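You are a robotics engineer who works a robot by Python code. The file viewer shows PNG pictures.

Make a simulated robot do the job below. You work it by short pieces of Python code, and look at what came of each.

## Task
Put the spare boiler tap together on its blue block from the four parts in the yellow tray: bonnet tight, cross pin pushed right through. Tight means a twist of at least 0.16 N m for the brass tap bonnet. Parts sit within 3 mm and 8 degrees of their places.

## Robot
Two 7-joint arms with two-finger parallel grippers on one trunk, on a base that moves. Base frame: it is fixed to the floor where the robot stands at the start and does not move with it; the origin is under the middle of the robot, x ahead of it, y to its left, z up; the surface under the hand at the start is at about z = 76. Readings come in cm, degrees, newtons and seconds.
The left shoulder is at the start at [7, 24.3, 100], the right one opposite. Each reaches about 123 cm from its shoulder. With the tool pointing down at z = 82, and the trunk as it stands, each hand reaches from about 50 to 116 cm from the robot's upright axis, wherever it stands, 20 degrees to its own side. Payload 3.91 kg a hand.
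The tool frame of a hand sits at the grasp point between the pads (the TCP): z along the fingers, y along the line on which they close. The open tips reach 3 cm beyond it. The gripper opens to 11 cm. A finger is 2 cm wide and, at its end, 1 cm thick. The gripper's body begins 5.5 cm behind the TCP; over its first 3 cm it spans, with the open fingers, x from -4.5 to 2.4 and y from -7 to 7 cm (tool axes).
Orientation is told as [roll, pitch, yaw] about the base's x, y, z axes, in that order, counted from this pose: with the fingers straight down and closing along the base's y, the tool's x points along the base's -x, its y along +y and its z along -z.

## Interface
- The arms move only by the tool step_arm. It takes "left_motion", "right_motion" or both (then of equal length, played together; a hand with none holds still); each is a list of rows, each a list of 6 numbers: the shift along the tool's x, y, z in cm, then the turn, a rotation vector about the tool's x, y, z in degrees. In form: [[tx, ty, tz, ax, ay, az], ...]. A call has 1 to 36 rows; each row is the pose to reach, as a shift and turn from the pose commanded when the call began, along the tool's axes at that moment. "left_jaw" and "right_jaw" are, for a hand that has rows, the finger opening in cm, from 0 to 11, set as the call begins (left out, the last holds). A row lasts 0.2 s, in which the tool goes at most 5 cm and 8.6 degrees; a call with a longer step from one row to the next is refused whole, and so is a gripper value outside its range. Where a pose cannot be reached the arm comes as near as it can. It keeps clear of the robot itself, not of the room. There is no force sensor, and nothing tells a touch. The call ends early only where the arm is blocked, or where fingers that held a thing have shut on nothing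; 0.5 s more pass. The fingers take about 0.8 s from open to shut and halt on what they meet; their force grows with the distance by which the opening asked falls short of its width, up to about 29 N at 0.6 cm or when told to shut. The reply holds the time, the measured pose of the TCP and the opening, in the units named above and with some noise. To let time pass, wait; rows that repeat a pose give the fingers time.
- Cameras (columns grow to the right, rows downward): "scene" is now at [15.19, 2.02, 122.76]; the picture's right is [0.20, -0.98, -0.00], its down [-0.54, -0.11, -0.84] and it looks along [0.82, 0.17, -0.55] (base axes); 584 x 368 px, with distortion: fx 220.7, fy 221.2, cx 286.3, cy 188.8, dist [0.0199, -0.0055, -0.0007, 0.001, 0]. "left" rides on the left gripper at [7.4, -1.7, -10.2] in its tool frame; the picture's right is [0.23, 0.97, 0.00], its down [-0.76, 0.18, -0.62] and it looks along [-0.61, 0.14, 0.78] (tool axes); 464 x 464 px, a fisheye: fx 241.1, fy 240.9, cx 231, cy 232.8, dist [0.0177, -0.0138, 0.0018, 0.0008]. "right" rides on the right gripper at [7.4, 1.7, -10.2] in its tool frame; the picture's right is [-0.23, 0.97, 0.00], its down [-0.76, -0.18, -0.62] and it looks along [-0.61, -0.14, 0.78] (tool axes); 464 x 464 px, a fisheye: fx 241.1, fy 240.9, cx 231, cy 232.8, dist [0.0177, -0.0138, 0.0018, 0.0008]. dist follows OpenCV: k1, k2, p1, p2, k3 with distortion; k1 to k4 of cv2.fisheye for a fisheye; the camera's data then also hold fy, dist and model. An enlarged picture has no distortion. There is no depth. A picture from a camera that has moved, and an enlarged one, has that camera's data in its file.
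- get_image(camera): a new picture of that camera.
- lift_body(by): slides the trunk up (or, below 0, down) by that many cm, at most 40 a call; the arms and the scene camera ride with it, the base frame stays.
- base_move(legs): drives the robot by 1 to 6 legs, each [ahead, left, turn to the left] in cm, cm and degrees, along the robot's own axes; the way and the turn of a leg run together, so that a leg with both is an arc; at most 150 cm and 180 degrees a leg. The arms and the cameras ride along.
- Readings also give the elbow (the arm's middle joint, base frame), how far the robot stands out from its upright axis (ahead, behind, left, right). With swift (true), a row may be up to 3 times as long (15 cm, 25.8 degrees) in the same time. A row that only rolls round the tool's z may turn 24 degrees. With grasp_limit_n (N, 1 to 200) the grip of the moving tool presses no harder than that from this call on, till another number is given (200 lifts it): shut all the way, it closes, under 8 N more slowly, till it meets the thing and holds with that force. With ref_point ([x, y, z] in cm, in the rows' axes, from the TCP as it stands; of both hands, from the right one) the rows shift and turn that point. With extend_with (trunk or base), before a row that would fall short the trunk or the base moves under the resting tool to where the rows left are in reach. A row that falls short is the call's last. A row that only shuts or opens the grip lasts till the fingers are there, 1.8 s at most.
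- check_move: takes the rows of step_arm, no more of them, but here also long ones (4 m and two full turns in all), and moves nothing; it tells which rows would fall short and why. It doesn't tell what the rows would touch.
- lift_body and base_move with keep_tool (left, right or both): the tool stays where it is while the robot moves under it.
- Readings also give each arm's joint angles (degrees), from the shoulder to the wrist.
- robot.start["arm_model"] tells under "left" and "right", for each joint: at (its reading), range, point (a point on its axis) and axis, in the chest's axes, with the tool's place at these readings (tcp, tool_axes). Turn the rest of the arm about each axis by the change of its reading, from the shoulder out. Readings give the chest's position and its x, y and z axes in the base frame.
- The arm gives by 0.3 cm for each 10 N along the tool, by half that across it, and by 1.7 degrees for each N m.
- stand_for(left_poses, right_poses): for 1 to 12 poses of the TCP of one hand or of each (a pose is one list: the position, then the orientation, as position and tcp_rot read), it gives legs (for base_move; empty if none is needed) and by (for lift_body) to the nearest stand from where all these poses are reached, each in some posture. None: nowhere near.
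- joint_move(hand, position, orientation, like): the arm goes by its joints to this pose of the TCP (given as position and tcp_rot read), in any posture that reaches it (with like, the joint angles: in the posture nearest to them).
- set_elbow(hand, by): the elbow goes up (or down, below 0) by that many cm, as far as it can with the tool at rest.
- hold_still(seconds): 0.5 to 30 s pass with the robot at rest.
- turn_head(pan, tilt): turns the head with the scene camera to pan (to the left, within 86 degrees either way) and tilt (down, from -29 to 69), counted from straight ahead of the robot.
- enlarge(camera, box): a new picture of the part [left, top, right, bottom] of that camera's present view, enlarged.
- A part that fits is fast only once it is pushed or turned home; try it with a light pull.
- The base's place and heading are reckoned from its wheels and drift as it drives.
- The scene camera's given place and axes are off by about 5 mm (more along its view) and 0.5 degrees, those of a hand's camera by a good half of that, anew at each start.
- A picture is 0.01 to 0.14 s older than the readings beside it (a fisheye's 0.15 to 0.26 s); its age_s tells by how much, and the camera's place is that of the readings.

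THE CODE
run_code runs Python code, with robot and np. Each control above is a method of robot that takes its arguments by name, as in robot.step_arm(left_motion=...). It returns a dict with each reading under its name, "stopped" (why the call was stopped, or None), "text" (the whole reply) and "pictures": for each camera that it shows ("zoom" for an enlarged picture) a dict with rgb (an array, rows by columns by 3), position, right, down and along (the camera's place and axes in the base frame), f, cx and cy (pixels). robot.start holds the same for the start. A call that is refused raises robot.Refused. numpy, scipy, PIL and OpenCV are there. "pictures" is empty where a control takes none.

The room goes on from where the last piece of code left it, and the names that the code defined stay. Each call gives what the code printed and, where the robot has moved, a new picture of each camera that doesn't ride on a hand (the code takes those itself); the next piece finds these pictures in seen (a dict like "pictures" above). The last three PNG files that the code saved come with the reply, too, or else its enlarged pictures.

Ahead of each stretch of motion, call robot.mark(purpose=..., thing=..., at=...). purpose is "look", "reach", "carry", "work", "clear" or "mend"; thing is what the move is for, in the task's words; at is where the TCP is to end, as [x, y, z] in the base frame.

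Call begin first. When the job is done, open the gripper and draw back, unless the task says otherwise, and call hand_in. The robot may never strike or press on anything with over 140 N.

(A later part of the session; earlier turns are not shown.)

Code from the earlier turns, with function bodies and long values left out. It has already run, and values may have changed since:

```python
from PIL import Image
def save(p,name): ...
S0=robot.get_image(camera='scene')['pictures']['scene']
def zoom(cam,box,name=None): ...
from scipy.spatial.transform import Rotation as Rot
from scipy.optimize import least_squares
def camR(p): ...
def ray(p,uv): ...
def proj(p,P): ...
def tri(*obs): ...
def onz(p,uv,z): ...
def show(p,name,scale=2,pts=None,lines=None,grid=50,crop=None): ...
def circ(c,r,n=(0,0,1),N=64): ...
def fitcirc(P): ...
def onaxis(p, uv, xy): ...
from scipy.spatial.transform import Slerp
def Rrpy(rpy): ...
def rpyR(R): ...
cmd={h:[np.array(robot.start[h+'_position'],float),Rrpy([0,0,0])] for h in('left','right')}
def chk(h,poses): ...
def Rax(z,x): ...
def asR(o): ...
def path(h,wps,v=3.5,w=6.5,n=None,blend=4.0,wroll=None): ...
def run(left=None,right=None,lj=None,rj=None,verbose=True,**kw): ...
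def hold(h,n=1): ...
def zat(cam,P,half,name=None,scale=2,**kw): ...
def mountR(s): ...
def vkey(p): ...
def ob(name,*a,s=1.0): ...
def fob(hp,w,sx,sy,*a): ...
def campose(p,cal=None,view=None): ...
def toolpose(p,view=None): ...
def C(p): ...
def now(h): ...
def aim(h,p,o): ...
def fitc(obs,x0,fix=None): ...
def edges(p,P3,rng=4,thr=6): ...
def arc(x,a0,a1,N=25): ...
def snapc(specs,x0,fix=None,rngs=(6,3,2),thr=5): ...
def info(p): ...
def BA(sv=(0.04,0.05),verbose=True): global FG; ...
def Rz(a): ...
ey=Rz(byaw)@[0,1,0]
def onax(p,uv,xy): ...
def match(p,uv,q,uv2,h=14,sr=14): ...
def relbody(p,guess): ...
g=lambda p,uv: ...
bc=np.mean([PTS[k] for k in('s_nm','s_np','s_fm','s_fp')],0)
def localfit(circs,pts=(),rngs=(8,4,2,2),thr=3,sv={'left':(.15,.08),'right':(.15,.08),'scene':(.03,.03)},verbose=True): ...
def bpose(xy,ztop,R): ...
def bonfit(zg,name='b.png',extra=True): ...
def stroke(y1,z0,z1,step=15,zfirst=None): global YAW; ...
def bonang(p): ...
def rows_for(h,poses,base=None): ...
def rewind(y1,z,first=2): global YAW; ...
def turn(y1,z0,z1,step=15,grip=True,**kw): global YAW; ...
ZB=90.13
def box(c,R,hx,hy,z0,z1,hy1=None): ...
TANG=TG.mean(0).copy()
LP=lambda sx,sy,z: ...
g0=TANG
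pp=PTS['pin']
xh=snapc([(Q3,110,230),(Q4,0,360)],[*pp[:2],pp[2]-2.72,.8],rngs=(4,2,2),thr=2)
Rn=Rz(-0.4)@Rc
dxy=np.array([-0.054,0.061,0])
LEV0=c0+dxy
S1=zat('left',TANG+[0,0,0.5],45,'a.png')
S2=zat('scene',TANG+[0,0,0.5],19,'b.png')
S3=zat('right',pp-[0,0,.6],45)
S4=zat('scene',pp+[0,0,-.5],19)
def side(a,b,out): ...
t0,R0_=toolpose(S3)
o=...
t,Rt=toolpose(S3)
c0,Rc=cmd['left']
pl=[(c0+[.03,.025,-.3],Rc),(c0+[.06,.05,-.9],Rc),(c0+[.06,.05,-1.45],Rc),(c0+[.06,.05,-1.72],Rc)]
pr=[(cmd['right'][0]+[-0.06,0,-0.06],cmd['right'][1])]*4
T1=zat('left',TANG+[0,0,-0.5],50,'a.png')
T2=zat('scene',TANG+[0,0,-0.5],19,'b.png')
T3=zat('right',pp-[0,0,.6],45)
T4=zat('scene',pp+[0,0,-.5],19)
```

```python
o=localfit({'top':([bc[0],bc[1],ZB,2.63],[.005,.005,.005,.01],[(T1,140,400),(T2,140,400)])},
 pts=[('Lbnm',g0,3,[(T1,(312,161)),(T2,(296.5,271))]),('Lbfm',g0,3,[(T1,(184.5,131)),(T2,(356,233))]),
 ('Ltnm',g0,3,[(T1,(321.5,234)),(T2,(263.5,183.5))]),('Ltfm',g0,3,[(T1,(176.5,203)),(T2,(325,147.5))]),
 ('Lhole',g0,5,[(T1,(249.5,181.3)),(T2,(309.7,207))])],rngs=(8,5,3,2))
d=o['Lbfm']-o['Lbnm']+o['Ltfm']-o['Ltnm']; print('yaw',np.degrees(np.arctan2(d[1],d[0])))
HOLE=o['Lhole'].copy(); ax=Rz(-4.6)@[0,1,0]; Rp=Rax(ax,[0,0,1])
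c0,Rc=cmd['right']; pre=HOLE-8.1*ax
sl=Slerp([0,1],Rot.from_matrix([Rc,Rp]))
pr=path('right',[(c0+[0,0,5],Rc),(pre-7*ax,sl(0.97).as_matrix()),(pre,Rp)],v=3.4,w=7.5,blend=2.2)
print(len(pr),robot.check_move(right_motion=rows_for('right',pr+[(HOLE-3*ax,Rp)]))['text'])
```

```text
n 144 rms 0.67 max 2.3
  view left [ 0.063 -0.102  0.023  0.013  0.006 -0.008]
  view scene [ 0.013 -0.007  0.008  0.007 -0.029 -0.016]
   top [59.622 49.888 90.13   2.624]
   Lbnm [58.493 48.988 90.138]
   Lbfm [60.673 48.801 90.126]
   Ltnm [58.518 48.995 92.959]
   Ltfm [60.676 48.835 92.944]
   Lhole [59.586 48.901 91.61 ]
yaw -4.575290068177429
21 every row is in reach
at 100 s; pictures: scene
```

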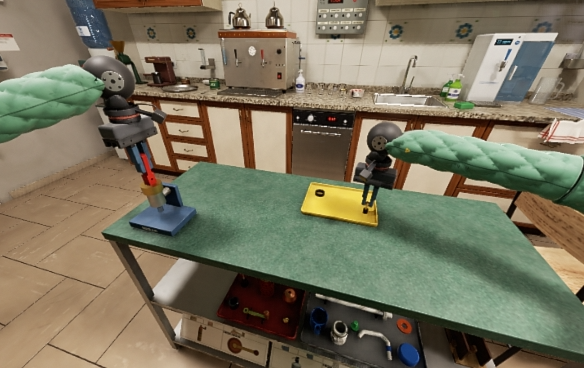

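```python
robot.mark(purpose='carry',thing='cross pin to the lever hole',at=pre.tolist())
r=run(right=pr); print(r['right_elbow'],r['left_position']); robot.hold_still(seconds=0.5)
U1=zat('left',HOLE-2*ax,65,'a.png'); U2=zat('scene',HOLE-2*ax,19,'b.png'); U3=zat('right',HOLE-2*ax,50,'c.png')
t,Rt=toolpose(U3); print(t-cmd['right'][0],Rot.from_matrix(Rt@Rp.T).as_rotvec(degrees=True))
```

```text
right n 21 cmd [58.936 40.827 91.61 ] meas-cmd [ 0.444 -8.527  0.15 ] rot [37.5, 83.1, -52.6] drot [-5.643 -3.973  4.495] w 1.16 q [73.1, 16.7, -79.3, 112.8, -115.7, 16.9, 7.9] t 104.5
STOPPED stopped in row 19 (right hand): the arm was blocked; the commanded pose is now the measured one time_s: 104.5
left_position: [59.55, 49.94, 97.1]
left_tcp_rot: [-0.2, 0.1, 85.3]
left_width: 1.29
left_joint angles: [109.8, 80.7, -91.9, 118.1, 100.9, -103.6, 123.9]
left_elbow: [18.48, 77.04, 104.03]
right_position: [59.38, 32.3, 91.76]
right_tcp_rot: [37.5, 83.1, -52.6]
right_width: 1.16
right_joint angles: [73.1, 16.7, -79.3, 112.8, -115.7, 16.9, 7.9]
right_elbow: [57.76, -36.36, 85.12]
right joints allow a turn about the tool's z of: [200.0, -230.0]
trunk travel left (down, up): [-44.4, 49.6]
robot x, y, heading: [-0.25, -0.08, -0.0]
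stands out: [67.9, 27.0, 85.8, 43.3]
chest position: [0.88, 0.48, 99.88]
chest axes: [[1.0, -0.0001, -0.008], [0.0001, 1.0, -0.0044], [0.008, 0.0044, 1.0]]
head pan, tilt: [11.6, 32.7]
stopped in row 19 (right hand): the arm was blocked; the commanded pose is now the measured one
[57.76, -36.36, 85.12] [59.55, 49.94, 97.1]
[ 0.36  -8.604  0.103] [-5.656 -3.998  4.467]
at 105 s; pictures: scene, a.png, b.png, c.png
```

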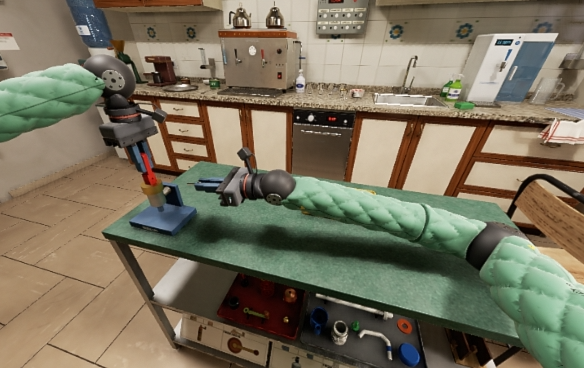

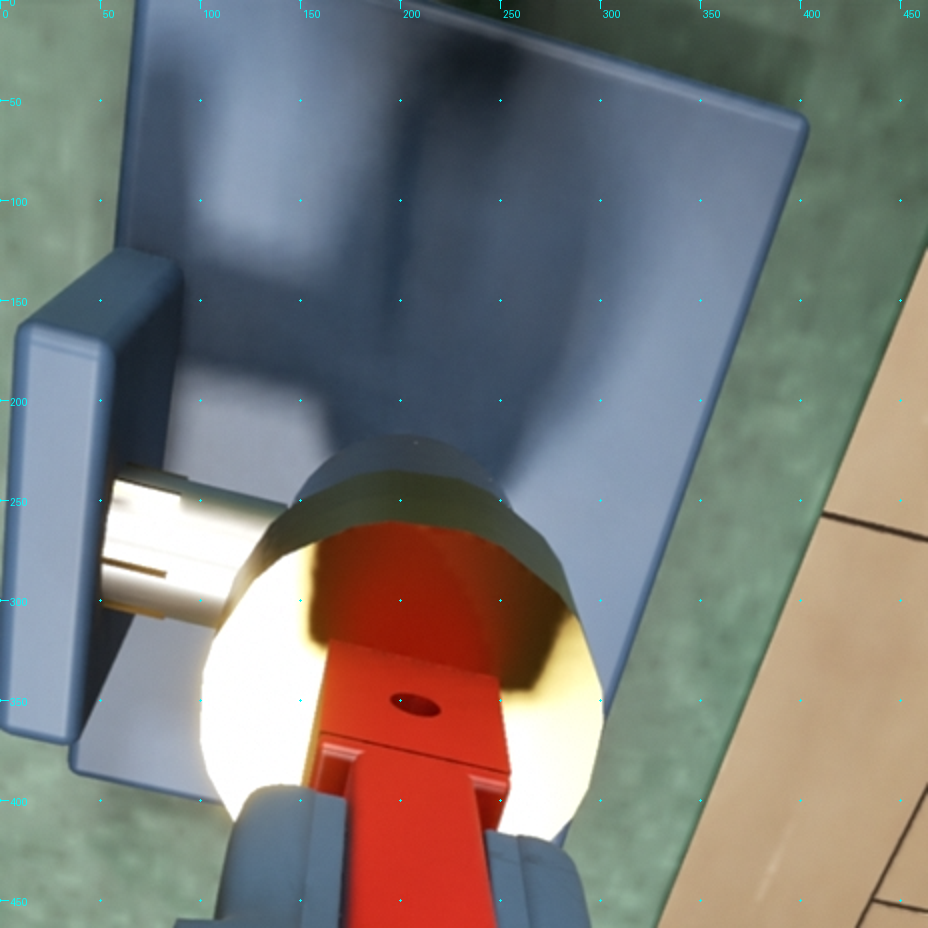

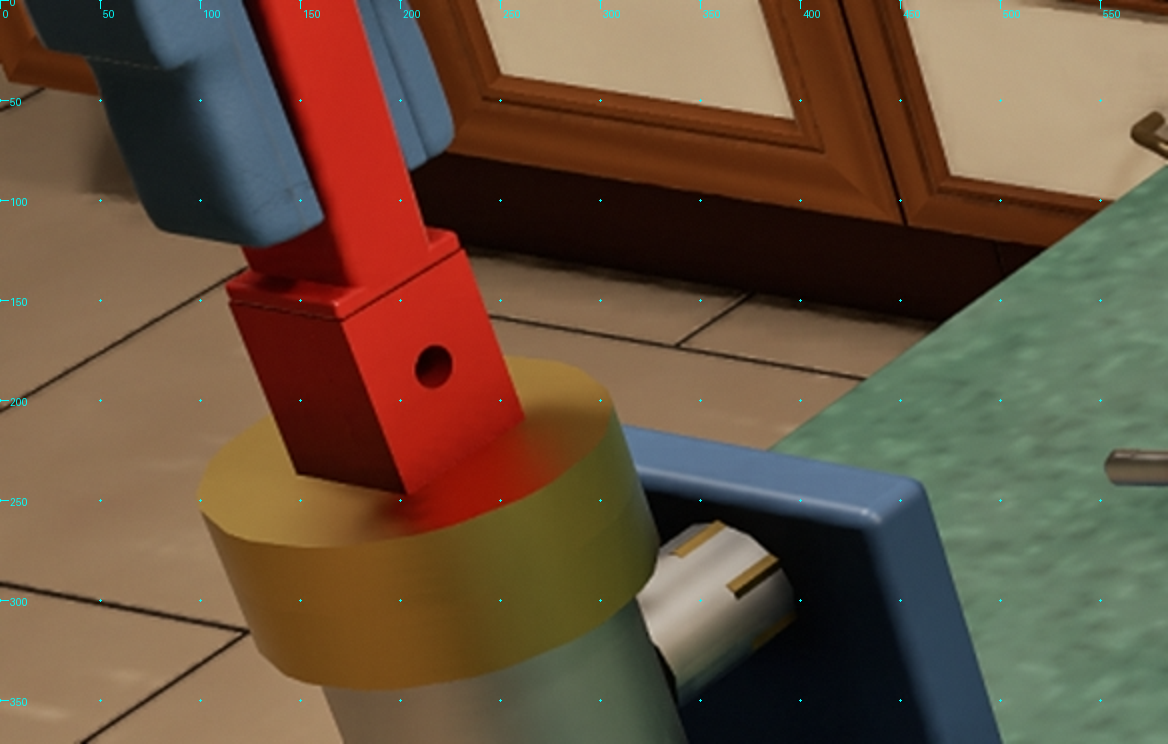

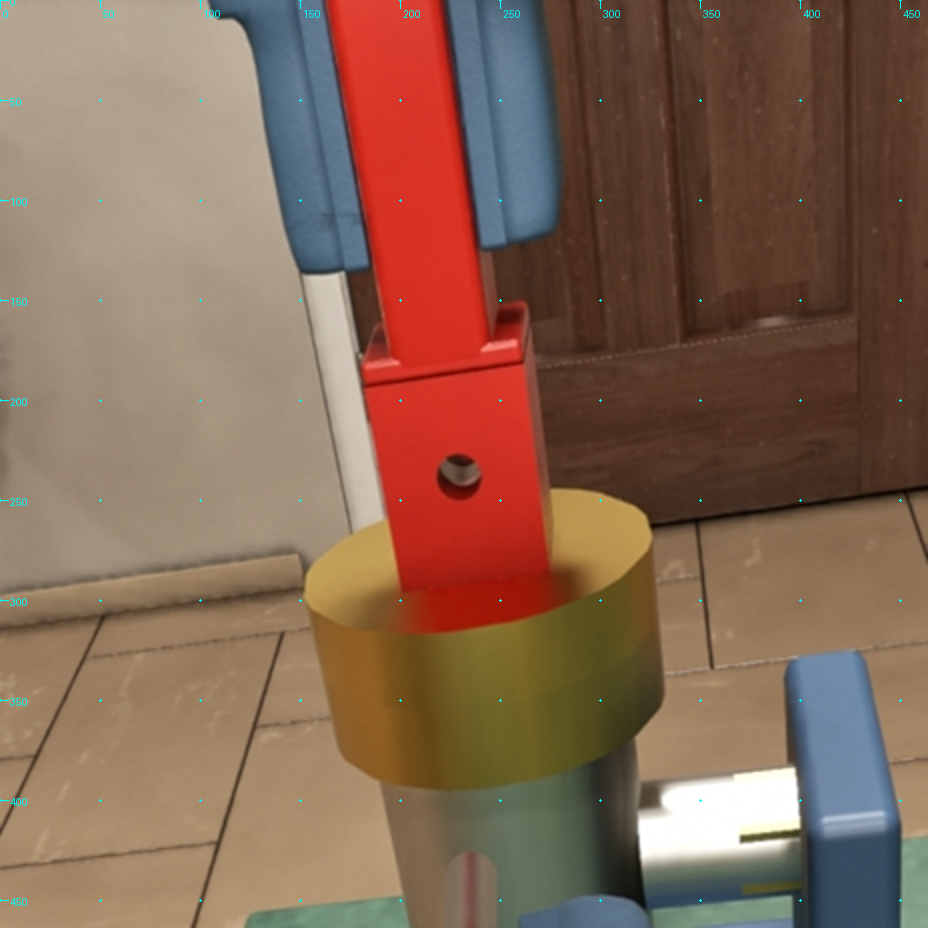

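```python
V1=zoom('scene',[420,190,584,330],'a.png')
print(r['text'][-200:])
t,Rt=toolpose(U3); print(t,Rot.from_matrix(Rt@Rrpy(r['right_tcp_rot']).T).as_rotvec(degrees=True))
```

```text
xes: [[1.0, -0.0001, -0.008], [0.0001, 1.0, -0.0044], [0.008, 0.0044, 1.0]]
head pan, tilt: [11.6, 32.7]
stopped in row 19 (right hand): the arm was blocked; the commanded pose is now the measured one
[59.296 32.223 91.713] [-0.01  -0.026 -0.027]
at 105 s; pictures: a.png
```

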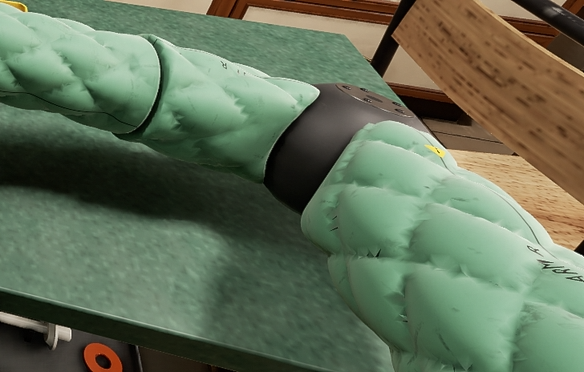

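```python
robot.mark(purpose='mend',thing='right elbow, raised clear of the table while holding the cross pin',at=[59.3,32.3,91.7])
r=robot.set_elbow(hand='right',by=18); print(r['text']); robot.hold_still(seconds=0.5)
W3=zat('right',HOLE-5*ax,70,'a.png'); W2=zat('scene',HOLE-6.5*ax,24,'b.png')
t,Rt=toolpose(W3); print(t,Rot.from_matrix(Rt@Rp.T).as_rotvec(degrees=True))
```

```text
time_s: 106.7
left_position: [59.58, 49.92, 97.1]
left_tcp_rot: [-0.1, 0.1, 85.3]
left_width: 1.29
left_joint angles: [109.9, 80.6, -91.9, 118.1, 101.0, -103.7, 124.0]
left_elbow: [18.79, 76.87, 104.25]
right_position: [59.36, 32.28, 91.73]
right_tcp_rot: [37.4, 83.1, -52.6]
right_width: 1.16
right_joint angles: [86.4, 17.6, -92.6, 112.9, -156.0, 6.6, 57.0]
right_elbow: [59.68, -37.0, 96.45]
right hand out of reach, approached as far as the arm can: row 1
trunk travel left (down, up): [-44.4, 49.6]
robot x, y, heading: [-0.24, -0.08, -0.0]
stands out: [69.0, 27.0, 85.8, 43.5]
chest position: [0.75, 0.36, 99.78]
chest axes: [[1.0, 0.0, -0.0082], [0.0, 1.0, -0.0042], [0.0082, 0.0042, 1.0]]
head pan, tilt: [11.6, 32.7]
[59.255 32.202 91.723] [-5.658 -3.998  4.477]
at 107 s; pictures: scene, a.png, b.png
```

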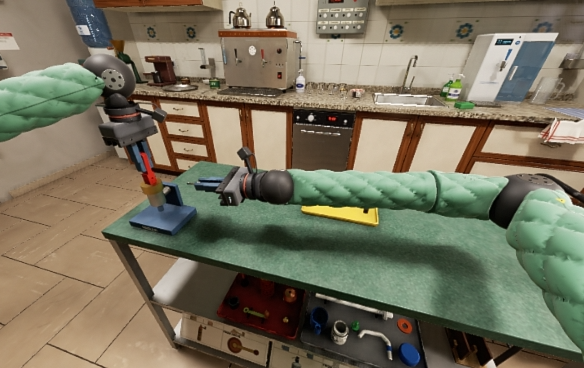

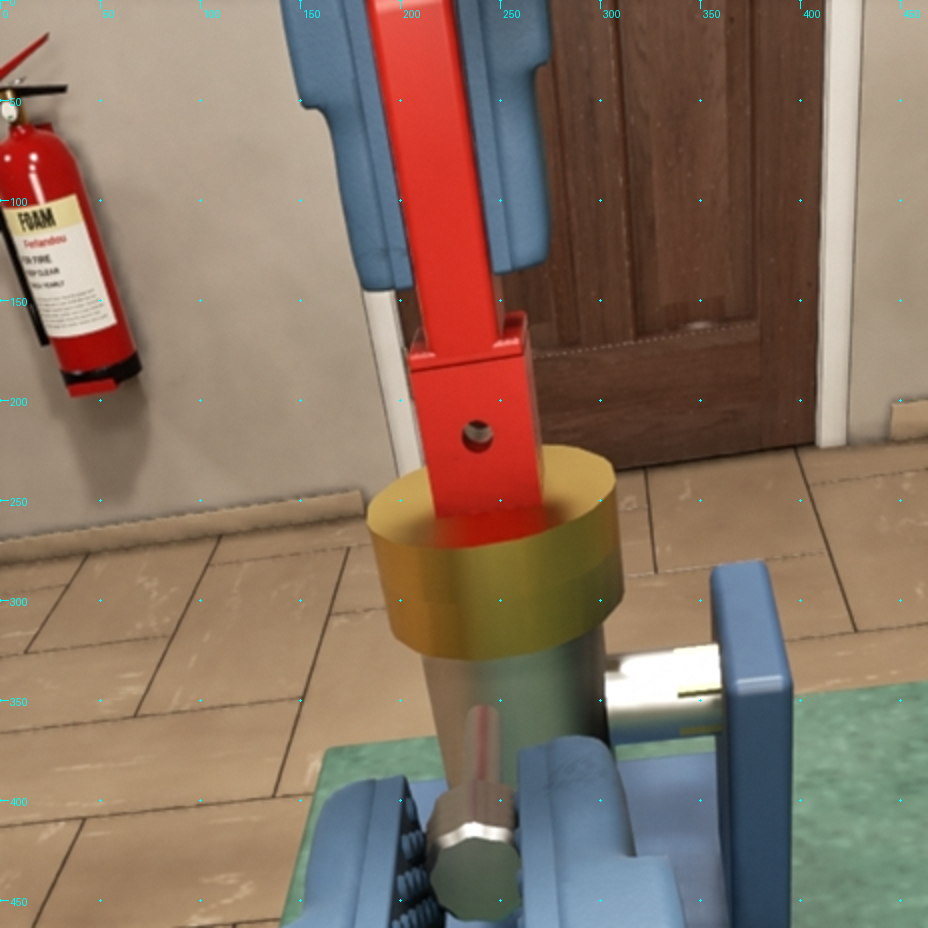

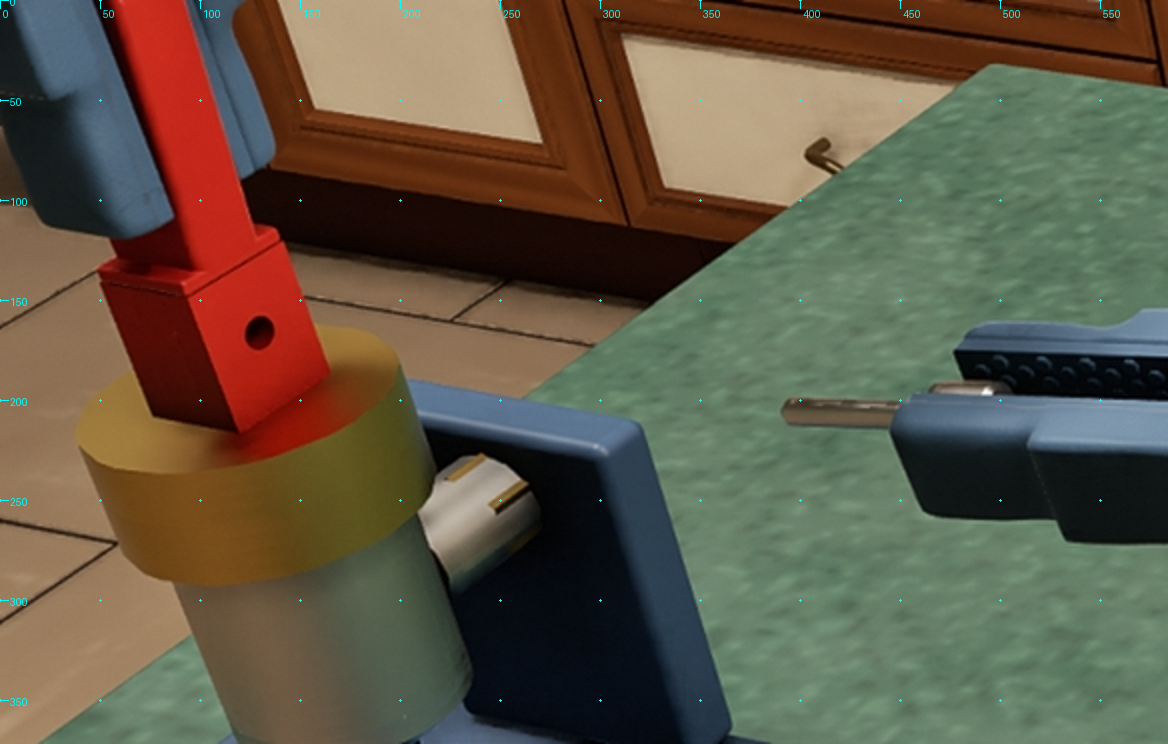

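```python
AM=robot.start['arm_model']['right']; CHp=np.array(r['chest position']); CHR=np.array(r['chest axes']).T
def fk(q,AM=AM):
    T=np.eye(4); pts=[]
    for i in range(7):
        p=np.array(AM['point'][i]); R=Rot.from_rotvec(np.radians(q[i]-AM['at'][i])*np.array(AM['axis'][i])/np.linalg.norm(AM['axis'][i])).as_matrix()
        pts.append(CHp+CHR@(T[:3,:3]@p+T[:3,3])); A=np.eye(4); A[:3,:3]=R; A[:3,3]=p-R@p; T=T@A
    return CHp+CHR@(T[:3,:3]@AM['tcp']+T[:3,3]),CHR@T[:3,:3]@np.array(AM['tool_axes']).T,np.array(pts)
q0=np.array(r['right_joint angles']); p,R,pts=fk(q0); print(p,Rot.from_matrix(R@Rt.T).as_rotvec(degrees=True),pts[3],pts[4],pts[5])
dp=p-t; dR=R@Rt.T
def ik(q,P,Rr,ez=None):
    def f(x):
        p,R,pts=fk(x); e=np.r_[(p-P-dp)*10,Rot.from_matrix(R@(dR@Rr).T).as_rotvec(degrees=True)*10,(x-q)*0.01]
        return np.r_[e,(pts[3,2]-ez)*5] if ez else e
    return least_squares(f,q).x
cmd['right']=[t.copy(),Rt.copy()]
ps=path('right',[(pre,Rp),(HOLE-3.1*ax,Rp)],v=1.0,w=1)
q=q0.copy()
for P,Rr in ps[:]:
    q=ik(q,P,Rr); print(P,q.round(0),fk(q)[2][3].round(1))
for P in (pre,HOLE-3.1*ax):
    qq=q.copy()
    for ez in (85,90,95,100,105,110):
        qq=ik(qq,P,Rp,ez); print(ez,qq.round(0))
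```

```text
[58.433 32.071 92.539] [ 0.115 -0.607  0.014] [ 59.366 -36.85   96.554] [ 61.531 -20.617  95.642] [58.303 13.153 94.332]
[59.246 32.446 91.72 ] [  86.   17.  -92.  113. -156.    7.   57.] [ 59.4 -36.6  96.3]
[59.219 33.175 91.71 ] [  85.   17.  -92.  112. -156.    8.   57.] [ 59.5 -35.9  95.4]
[59.183 34.148 91.697] [  84.   16.  -90.  112. -157.    8.   57.] [ 59.6 -35.   94.2]
[59.147 35.121 91.685] [  82.   15.  -89.  111. -157.    9.   57.] [ 59.6 -34.   93.1]
[59.111 36.094 91.672] [  81.   13.  -88.  110. -158.   10.   57.] [ 59.7 -33.   91.9]
[59.075 37.067 91.659] [  80.   12.  -88.  110. -159.   11.   57.] [ 59.6 -32.   90.8]
[59.039 38.04  91.647] [  79.   11.  -87.  109. -159.   12.   57.] [ 59.6 -31.   89.7]
[59.006 39.013 91.634] [  77.   10.  -86.  108. -160.   13.   57.] [ 59.5 -29.9  88.6]
[58.993 39.985 91.624] [  76.    9.  -85.  107. -161.   13.   57.] [ 59.4 -28.8  87.6]
[59.005 40.957 91.617] [  75.    8.  -84.  107. -161.   14.   57.] [ 59.2 -27.8  86.7]
[59.042 41.928 91.612] [  75.    7.  -84.  106. -161.   14.   57.] [ 59.3 -26.8  86.6]
[59.104 42.899 91.61 ] [  75.    6.  -84.  105. -161.   14.   57.] [ 59.3 -25.8  86.6]
[59.181 43.87  91.61 ] [  75.    5.  -84.  103. -161.   14.   57.] [ 59.4 -24.9  86.7]
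[59.259 44.84  91.61 ] [  75.    4.  -84.  102. -161.   14.   57.] [ 59.4 -23.9  86.7]
[59.318 45.568 91.61 ] [  75.    3.  -84.  102. -161.   14.   57.] [ 59.4 -23.2  86.7]
[59.337 45.811 91.61 ] [  75.    3.  -84.  101. -161.   14.   57.] [ 59.4 -23.   86.8]
85 [  73.    8.  -82.  107. -155.   15.   49.]
90 [  79.    8.  -88.  107. -176.   13.   75.]
95 [  85.    8.  -93.  107. -197.   14.  101.]
100 [  91.    8.  -99.  107. -214.   16.  122.]
105 [  96.    6. -104.  107. -224.   20.  138.]
110 [ 102.    5. -110.  107. -230.   25.  149.]
85 [  73.    2.  -82.  101. -155.   14.   48.]
90 [  79.    3.  -88.  101. -175.   13.   74.]
95 [  85.    3.  -93.  101. -197.   13.  101.]
100 [  91.    2.  -99.  101. -214.   16.  123.]
105 [  96.    1. -104.  101. -224.   20.  139.]
110 [ 102.   -0. -109.  101. -230.   25.  150.]
at 107 s; pictures: none, as the robot has not moved
```

```python
o=localfit({},pts=[('Lbnm',o['Lbnm'],.01,[(W3,(218,259)),(W2,(120,216))]),('Lbfm',o['Lbfm'],.01,[(W3,(272,251.5)),(W2,(165,185.5))]),
 ('Ltnm',o['Ltnm'],.01,[(W3,(205,184.5)),(W2,(93,148))]),('Ltfm',o['Ltfm'],.01,[(W3,(262.5,176))]),('Lhole',HOLE,.01,[(W3,(239,218)),(W2,(129.5,166.5))]),
 ('tip',t+Rt@[0,0,6.2],2,[(W3,(241.5,357)),(W2,(393,205.5))])],rngs=())
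t,Rt=toolpose(W3); print('tip in tool',(o['tip']-t)@Rt)
pre2=HOLE-9.3*ax
qn=ik(np.array([91,8,-99,107,-34,-16,-58.]),pre2,Rp,101); print(qn)
for s_ in np.linspace(0,1,11):
    p,R,pts=fk(q0+(qn-q0)*s_); R=dR.T@R; print(round(s_,1),p-dp,'tip',p-dp+R@[0,0,6.3],'rot',Rot.from_matrix(R@Rp.T).as_rotvec(degrees=True).round(0),'elbow z',pts[3,2].round(1))
q=qn.copy()
for k in (8,6,4,3.1):
    q=ik(q,HOLE-k*ax,Rp); print(q.round(0),fk(q)[2][3].round(1))
print(rpyR(Rp),Rot.from_matrix(Rrpy(rpyR(Rp))@Rp.T).magnitude())
```

```text
n 52 rms 0.56 max 1.4
  view right [ 0.115 -0.049  0.203  0.08  -0.    -0.027]
  view scene [ 0.02  -0.002  0.019  0.007 -0.025 -0.017]
   Lbnm [58.493 48.985 90.135]
   Lbfm [60.677 48.802 90.13 ]
   Ltnm [58.512 48.997 92.958]
   Ltfm [60.678 48.835 92.944]
   Lhole [59.584 48.9   91.606]
   tip [59.454 38.354 91.419]
tip in tool [0.061 0.047 6.21 ]
[ 91.728   8.687 -99.876 108.054 -36.363 -17.089 -54.358]
0.0 [59.255 32.202 91.723] tip [59.29  38.473 91.121] rot [-6. -4.  4.] elbow z 96.6
0.1 [58.104 32.954 91.453] tip [57.809 39.215 90.822] rot [-6. -3.  7.] elbow z 97.0
0.2 [57.109 33.686 91.455] tip [56.54  39.934 90.886] rot [-5. -3. 10.] elbow z 97.4
0.3 [56.345 34.418 91.665] tip [55.581 40.656 91.228] rot [-4. -2. 12.] elbow z 97.9
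0.4 [55.866 35.163 92.002] tip [55.002 41.398 91.739] rot [-2. -2. 13.] elbow z 98.3
0.5 [55.7   35.927 92.373] tip [54.844 42.167 92.297] rot [-1. -1. 12.] elbow z 98.7
0.6 [55.852 36.706 92.682] tip [55.109 42.961 92.773] rot [ 1. -1. 11.] elbow z 99.2
0.7 [56.298 37.49  92.835] tip [55.768 43.764 93.04 ] rot [ 2. -0.  9.] elbow z 99.6
0.8 [56.993 38.258 92.748] tip [56.758 44.548 92.99 ] rot [ 2. -0.  7.] elbow z 100.1
0.9 [57.869 38.982 92.354] tip [57.988 45.278 92.533] rot [2. 0. 4.] elbow z 100.5
1.0 [58.84  39.631 91.61 ] tip [59.346 45.91  91.61 ] rot [-0. -0. -0.] elbow z 101.0
[  92.    7. -100.  107.  -36.  -17.  -54.] [ 60.9 -27.3 101. ]
[  92.    5. -100.  105.  -36.  -17.  -54.] [ 61.  -25.3 101. ]
[  92.    3. -100.  102.  -36.  -17.  -54.] [ 61.  -23.3 100.9]
[ 92.   2. -99. 101. -36. -17. -54.] [ 61.  -22.5 100.8]
[94.6 90.   0. ] 2.2174278179401453e-16
at 107 s; pictures: none, as the robot has not moved
```

```python
robot.mark(purpose='carry',thing='cross pin to the lever hole',at=pre2.tolist())
r=robot.joint_move(hand='right',position=pre2.tolist(),orientation=[94.6,90.0,0.0],like=[float(x) for x in qn]); print(r['text'])
robot.hold_still(seconds=0.5)
U1=zat('left',HOLE-2.5*ax,60,'a.png'); U2=zat('scene',HOLE-2.5*ax,19,'b.png'); U3=zat('right',HOLE-3*ax,50,'c.png')
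t,Rt=toolpose(U3); print(t-pre2,Rot.from_matrix(Rt@Rp.T).as_rotvec(degrees=True)); cmd['right']=[pre2.copy(),Rp.copy()]
```

```text
time_s: 110.5
left_position: [59.62, 49.86, 97.1]
left_tcp_rot: [0.0, -0.1, 85.3]
left_width: 1.29
left_joint angles: [109.8, 80.5, -91.9, 118.1, 100.9, -103.8, 124.1]
left_elbow: [18.74, 77.09, 104.07]
right_position: [57.21, 37.76, 92.8]
right_tcp_rot: [40.8, 88.4, -46.1]
right_width: 1.16
right_joint angles: [71.7, 10.6, -78.9, 109.3, -113.9, 14.0, 7.4]
right_elbow: [58.21, -30.51, 83.72]
trunk travel left (down, up): [-44.5, 49.5]
robot x, y, heading: [-0.25, -0.08, -0.0]
stands out: [67.9, 27.0, 85.8, 37.9]
chest position: [0.81, 0.3, 99.88]
chest axes: [[1.0, -0.0001, -0.0083], [0.0001, 1.0, -0.0044], [0.0083, 0.0044, 1.0]]
head pan, tilt: [11.6, 32.7]
stopped (right hand): the arm was blocked; the commanded pose is now the measured one
[-1.944 -1.879  1.168] [-1.36  -1.181  7.764]
at 111 s; pictures: scene, a.png, b.png, c.png
```

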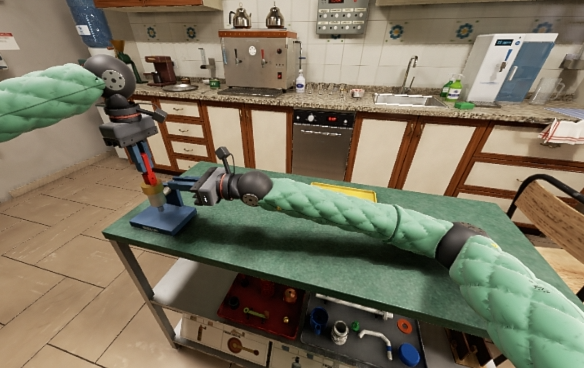

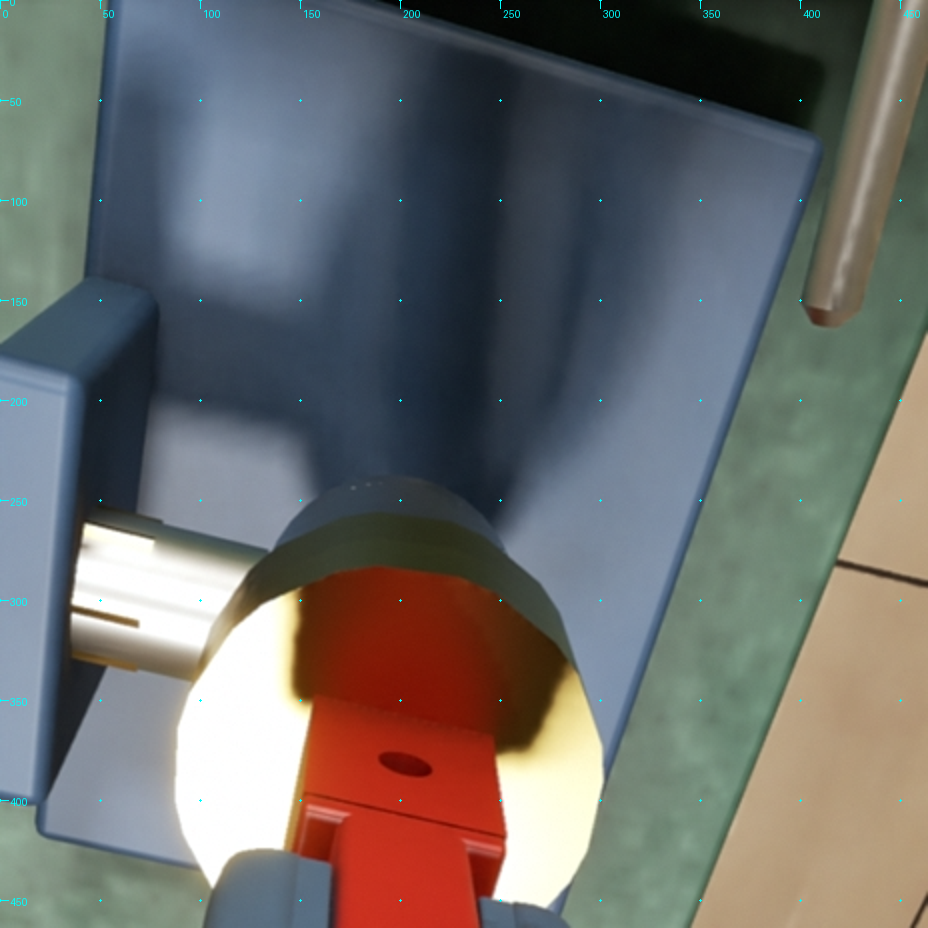

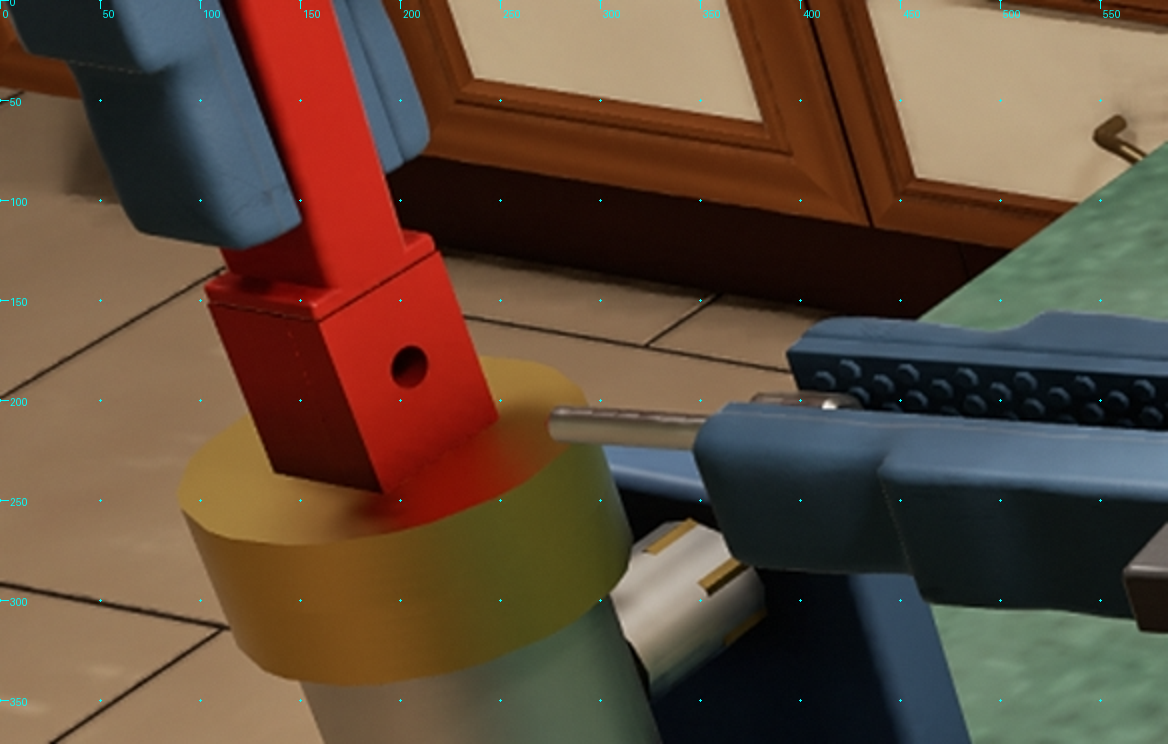

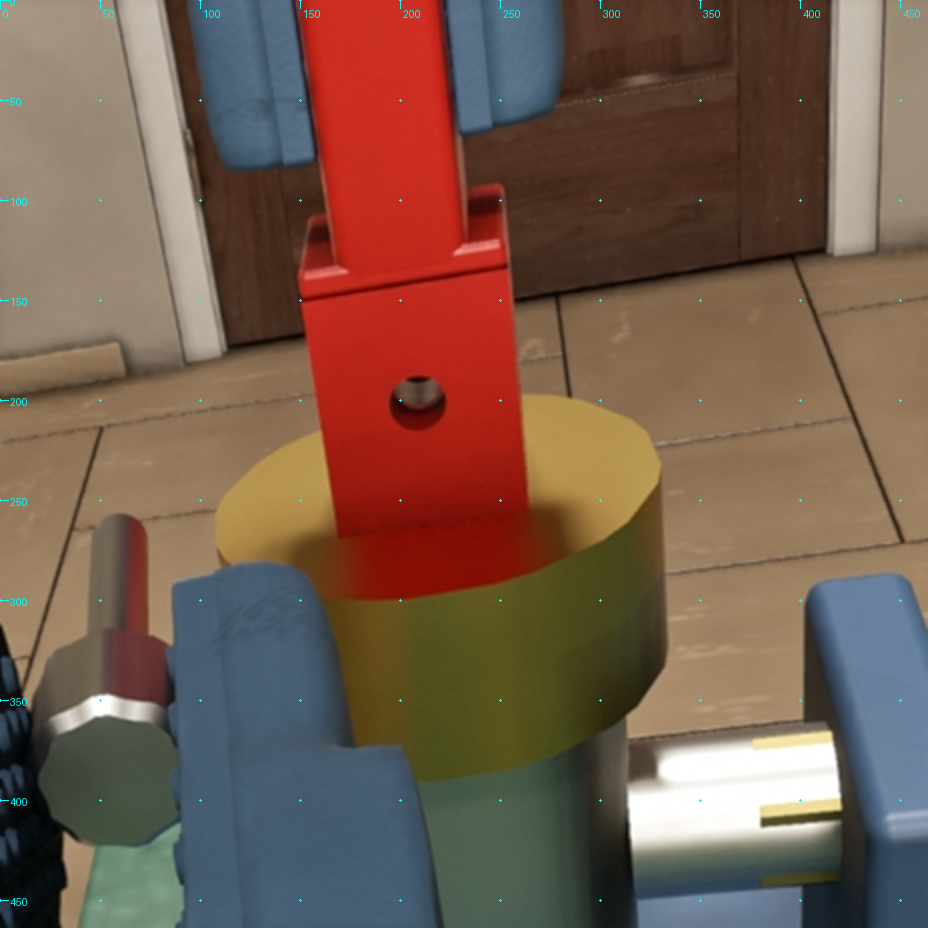

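```python
robot.mark(purpose='mend',thing='right elbow, raised clear of the table while holding the cross pin',at=[57.1,37.8,92.8])
r=robot.set_elbow(hand='right',by=8); print(r['text']); rE=r
def jac(q):
    p,R,_=fk(q); J=np.zeros((6,7))
    for i in range(7):
        d=np.zeros(7); d[i]=1e-3; p2,R2,_=fk(q+d); J[:3,i]=(p2-p)/100/np.radians(1e-3); J[3:,i]=Rot.from_matrix(R2@R.T).as_rotvec()/np.radians(1e-3)
    return p,R,J
def simik(q,start,poses,lam=0.01,sub=4):
    q=np.array(q,float); p,R,_=fk(q); dp=p-start[0]; dR=R@start[1].T; prev=start; out=[]
    for P,Rr in poses:
        sl=Slerp([0,1],Rot.from_matrix([prev[1],Rr]))
        for k in range(1,sub+1):
            Pk=prev[0]+(P-prev[0])*k/sub+dp; Rk=dR@sl(k/sub).as_matrix()
            for it in range(3):
                p,R,J=jac(q); e=np.r_[(Pk-p)/100,Rot.from_matrix(Rk@R.T).as_rotvec()]
                q=q+np.degrees(J.T@np.linalg.solve(J@J.T+lam**2*np.eye(6),e))
        prev=(P,Rr); out.append((q.copy(),fk(q)[2][3]))
    return out
st=(np.array([76.59,-12.12,82.6]),Rrpy([0,0,-15]))
for q,e in simik([91.6,39.5,-89.6,104.0,-88.6,90.7,-100.5],st,pr)[3:]: print(q.round(0),e.round(1))
print('actual near row 17/18: [73.1, 16.7, -79.3, 112.8, -115.7, 16.9, 7.9]',[p[0].round(1) for p in pr[16:19]])
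print('table edge',onz(C(S0),(102,233),76),onz(C(S0),(584,351),76))
```

```text
time_s: 112.2
left_position: [59.56, 49.91, 97.11]
left_tcp_rot: [-0.1, 0.1, 85.3]
left_width: 1.29
left_joint angles: [109.8, 80.6, -91.9, 118.2, 100.8, -103.6, 124.0]
left_elbow: [18.76, 76.97, 103.99]
right_position: [57.04, 37.91, 92.78]
right_tcp_rot: [39.8, 88.3, -47.0]
right_width: 1.16
right_joint angles: [80.5, 11.6, -87.5, 109.5, -141.4, 6.3, 41.1]
right_elbow: [60.12, -31.37, 91.41]
trunk travel left (down, up): [-44.5, 49.5]
robot x, y, heading: [-0.24, -0.08, -0.0]
stands out: [69.1, 27.0, 85.8, 38.0]
chest position: [0.79, 0.42, 100.06]
chest axes: [[1.0, -0.0001, -0.0081], [0.0, 1.0, -0.0047], [0.0081, 0.0047, 1.0]]
head pan, tilt: [11.6, 32.7]
[ 92.  38. -85. 103. -79.  90. -93.] [ 51.9 -54.  102.3]
[ 91.  36. -83. 103. -76.  87. -88.] [ 52.5 -53.1 101.3]
[ 89.  35. -82. 103. -73.  84. -83.] [ 53.1 -52.3 100.1]
[ 88.  34. -80. 104. -70.  80. -78.] [ 53.6 -51.4  98.9]
[ 86.  33. -79. 105. -68.  75. -73.] [ 54.  -50.5  97.5]
[ 84.  32. -78. 105. -67.  70. -68.] [ 54.4 -49.6  96. ]
[ 82.  31. -77. 106. -67.  64. -64.] [ 54.8 -48.6  94.5]
[ 81.  29. -76. 108. -67.  58. -59.] [ 55.2 -47.5  93. ]
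[ 79.  28. -75. 109. -68.  52. -53.] [ 55.5 -46.3  91.5]
[ 78.  26. -76. 110. -71.  45. -48.] [ 55.9 -44.9  90.1]
[ 76.  25. -76. 111. -74.  37. -41.] [ 56.3 -43.4  89.1]
[ 76.  23. -78. 112. -80.  29. -32.] [ 56.8 -41.7  88.5]
[ 77.  21. -81. 113. -90.  20. -19.] [ 57.5 -39.7  88.8]
[  73.   17.  -79.  113. -110.   18.    2.] [ 57.3 -36.7  84.9]
[  63.   12.  -72.  112. -124.   23.   11.] [ 55.3 -32.1  77.1]
[  62.    8.  -70.  110. -128.   23.   12.] [ 54.9 -28.3  75.4]
[  60.    5.  -70.  107. -130.   24.   13.] [ 54.6 -25.5  74.3]
[  60.    4.  -70.  107. -131.   24.   13.] [ 54.4 -24.6  74. ]
actual near row 17/18: [73.1, 16.7, -79.3, 112.8, -115.7, 16.9, 7.9] [array([59.4, 31.3, 91.4]), array([58.6, 34.3, 91.6]), array([58.7, 37.6, 91.6])]
table edge [51.388 64.659 76.   ] [ 44.092 -47.351  76.   ]
at 112 s; pictures: scene
```

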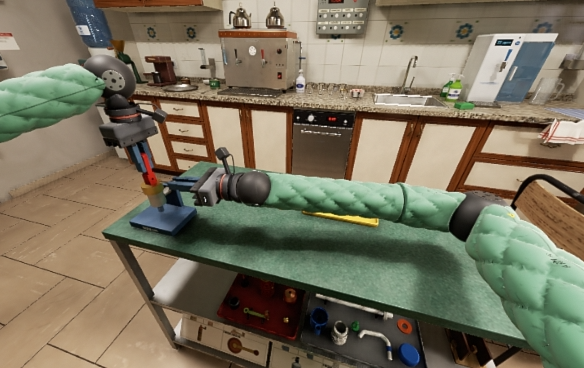

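```python
robot.hold_still(seconds=0.5)
t,Rt,_=now('right'); tm=(t+np.array(rE['right_position']))/2; cmd['right']=[tm,Rt.copy()]; print(tm,Rot.from_matrix(Rt@Rp.T).as_rotvec(degrees=True))
qE=np.array(rE['right_joint angles']); st=tuple(cmd['right'])
RV=lambda v:Rot.from_rotvec(np.radians(v)).as_matrix()
for P1_,v in [([58.6,38.3,92.0],[0,0,14]),([58.6,38.3,92.0],[4,0,12]),([58.6,38.3,92.0],[8,0,12])]:
    cmd['right']=list(st); R1=RV(v)@Rp; ps=path('right',[(P1_,R1)],v=1,w=2.5)
    out=simik(qE,st,ps); print(v,[round(e[2],1) for q,e in out],out[-1][0].round(0)); q1=out[-1][0]
    p,R,_=fk(q1); dp=p-P1_; dR=R@R1.T
    for ez in (106,112,118):
        q2=q1.copy()
        for z_ in np.linspace(out[-1][1][2],ez,6): q2=ik(q2,np.array(P1_),R1,z_)
        cmd['right']=[np.array(P1_),R1]; ps2=path('right',[(pre,Rp),(HOLE-3.1*ax,Rp)],v=2,w=3)
        o2=simik(q2,tuple(cmd['right']),ps2,sub=2); print('   ez',ez,q2.round(0),'->',o2[-1][0].round(0),[round(e[2]) for q,e in o2])
cmd['right']=list(st)
```

```text
[56.931 37.792 92.827] [-1.33  -1.145  7.815]
[0, 0, 14] [np.float64(91.8), np.float64(93.4), np.float64(95.5), np.float64(96.9), np.float64(97.3)] [  88.   11.  -95.  105. -139.   -8.   44.]
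   ez 106 [  97.    9. -106.  105. -105.  -17.   17.] -> [  60.   -1.  -70.  101. -132.   24.   12.] [105, 101, 83, 81, 77, 74, 73, 74, 74, 74]
   ez 112 [ 104.    7. -113.  105.  -96.  -25.   13.] -> [ 106.   -2. -114.  101.  -52.  -29.  -23.] [112, 110, 109, 110, 112, 114, 114, 114, 114, 114]
   ez 118 [ 111.    3. -120.  105.  -89.  -33.   13.] -> [ 112.   -5. -119.  101.  -54.  -35.  -15.] [118, 117, 117, 117, 118, 119, 119, 119, 118, 118]
[4, 0, 12] [np.float64(91.3), np.float64(91.4), np.float64(91.4), np.float64(91.5), np.float64(91.5)] [  81.   11.  -90.  105. -141.   -5.   41.]
   ez 106 [  98.    9. -107.  105.  -93.  -22.    6.] -> [ 104.   -1. -111.  101.  -51.  -27.  -27.] [106, 105, 106, 108, 111, 112, 112, 112, 112]
   ez 112 [ 104.    6. -114.  105.  -88.  -30.    6.] -> [ 108.   -3. -116.  101.  -53.  -31.  -20.] [112, 112, 112, 114, 115, 116, 116, 115, 115]
   ez 118 [ 111.    2. -121.  105.  -83.  -38.    7.] -> [ 114.   -6. -121.  101.  -54.  -36.  -13.] [118, 118, 118, 119, 120, 121, 120, 120, 120]
[8, 0, 12] [np.float64(91.1), np.float64(90.6), np.float64(89.9), np.float64(89.2), np.float64(88.6), np.float64(88.1), np.float64(88.0)] [  77.   11.  -87.  105. -143.   -7.   40.]
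   ez 106 [  98.    8. -109.  105.  -92.  -27.    4.] -> [ 105.   -2. -112.  101.  -51.  -28.  -25.] [106, 105, 106, 107, 110, 112, 113, 112, 112, 112]
   ez 112 [ 105.    5. -116.  105.  -87.  -35.    4.] -> [ 109.   -4. -117.  101.  -53.  -32.  -18.] [112, 112, 113, 114, 115, 117, 117, 117, 116, 116]
   ez 118 [ 112.    1. -123.  105.  -82.  -44.    6.] -> [ 115.   -7. -122.  101.  -54.  -38.  -11.] [118, 118, 119, 120, 121, 122, 122, 121, 121, 121]
at 113 s; pictures: scene
```

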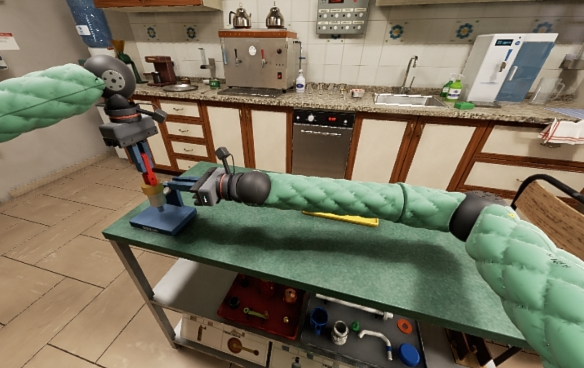

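```python
P1_=np.array([58.6,38.3,92.0]); R1=RV([2,0,13])@Rp
ps=path('right',[(P1_,R1)],v=1,w=2.5); out=simik(qE,st,ps); print([round(e[2],1) for q,e in out],out[-1][0].round(0))
print(robot.check_move(right_motion=rows_for('right',ps))['text'])
robot.mark(purpose='mend',thing='right elbow, kept clear of the table while holding the cross pin',at=P1_.tolist())
r=run(right=ps); print(r['right_elbow'])
if r['right_joint angles'][5]<-2 and not r['stopped']:
    r=robot.set_elbow(hand='right',by=float(114-r['right_elbow'][2])); print(r['text'])
```

```text
[np.float64(91.6), np.float64(92.4), np.float64(93.4), np.float64(94.2), np.float64(94.4)] [  84.   11.  -93.  105. -140.   -6.   43.]
every row is in reach
right n 5 cmd [58.6 38.3 92. ] meas-cmd [0.05 0.05 0.16] rot [178.4, 88.3, 96.5] drot [-0.295 -0.024 -0.301] w 1.16 q [84.6, 11.0, -93.0, 104.9, -138.8, -6.0, 42.0] t 114.3
[60.64, -30.91, 94.61]
time_s: 116.3
left_position: [59.61, 49.87, 97.1]
left_tcp_rot: [-0.1, 0.0, 85.3]
left_width: 1.29
left_joint angles: [109.0, 80.6, -91.1, 118.2, 100.8, -103.7, 124.1]
left_elbow: [18.96, 76.85, 104.41]
right_position: [58.7, 38.31, 92.14]
right_tcp_rot: [-179.8, 88.2, 98.4]
right_width: 1.16
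right_joint angles: [105.3, 6.0, -114.3, 104.9, -90.5, -27.6, 9.0]
right_elbow: [59.75, -26.71, 112.68]
trunk travel left (down, up): [-44.5, 49.5]
robot x, y, heading: [-0.24, -0.08, -0.0]
stands out: [69.9, 27.0, 85.8, 34.4]
chest position: [0.81, 0.44, 100.1]
chest axes: [[1.0, -0.0001, -0.0084], [0.0001, 1.0, -0.0049], [0.0084, 0.0049, 1.0]]
head pan, tilt: [11.6, 32.7]
at 116 s; pictures: scene
```

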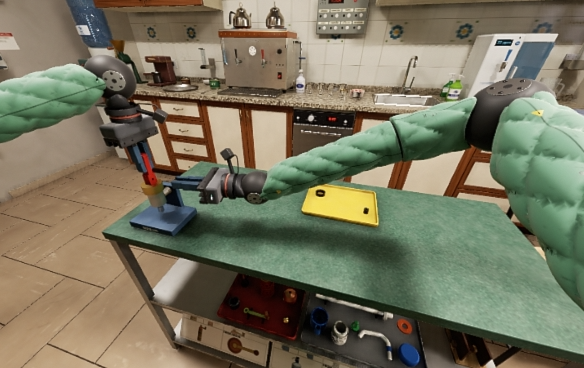

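```python
t,Rt,_=now('right'); cmd['right']=[(t+np.array(r['right_position']))/2+[0.05,-0.05,0.1],Rt.copy()]
pre=HOLE-7.4*ax-Rp@[0.05,0.03,0]
ps=path('right',[(pre,Rp)],v=1.5,w=3); o2=simik(r['right_joint angles'],tuple(cmd['right']),ps+[(HOLE-3*ax,Rp)],sub=2); ez=[round(e[2],1) for q,e in o2]; print(ez); assert min(ez)>105
robot.mark(purpose='carry',thing='cross pin to the lever hole',at=pre.tolist())
r=run(right=ps); print(r['right_elbow']); robot.hold_still(seconds=0.5)
U1=zat('left',HOLE-2.0*ax,55,'a.png'); U2=zat('scene',HOLE-2.0*ax,19,'b.png'); U3=zat('right',HOLE-2*ax,50,'c.png')
t,Rt=toolpose(U3); print(t-pre,Rot.from_matrix(Rt@Rp.T).as_rotvec(degrees=True))
```

```text
[np.float64(112.6), np.float64(111.9), np.float64(111.9), np.float64(112.8), np.float64(114.3), np.float64(115.4), np.float64(115.8), np.float64(115.1)]
right n 7 cmd [58.963 41.527 91.56 ] meas-cmd [-0.023  0.183 -0.03 ] rot [-27.9, 90.0, -122.6] drot [-0.   0.  -0.1] w 1.16 q [108.2, 1.1, -115.8, 106.1, -53.5, -31.2, -21.5] t 118.2
[58.9, -22.05, 115.19]
[-0.243  0.086 -0.178] [-0.167  0.15   0.025]
at 119 s; pictures: scene, a.png, b.png, c.png
```

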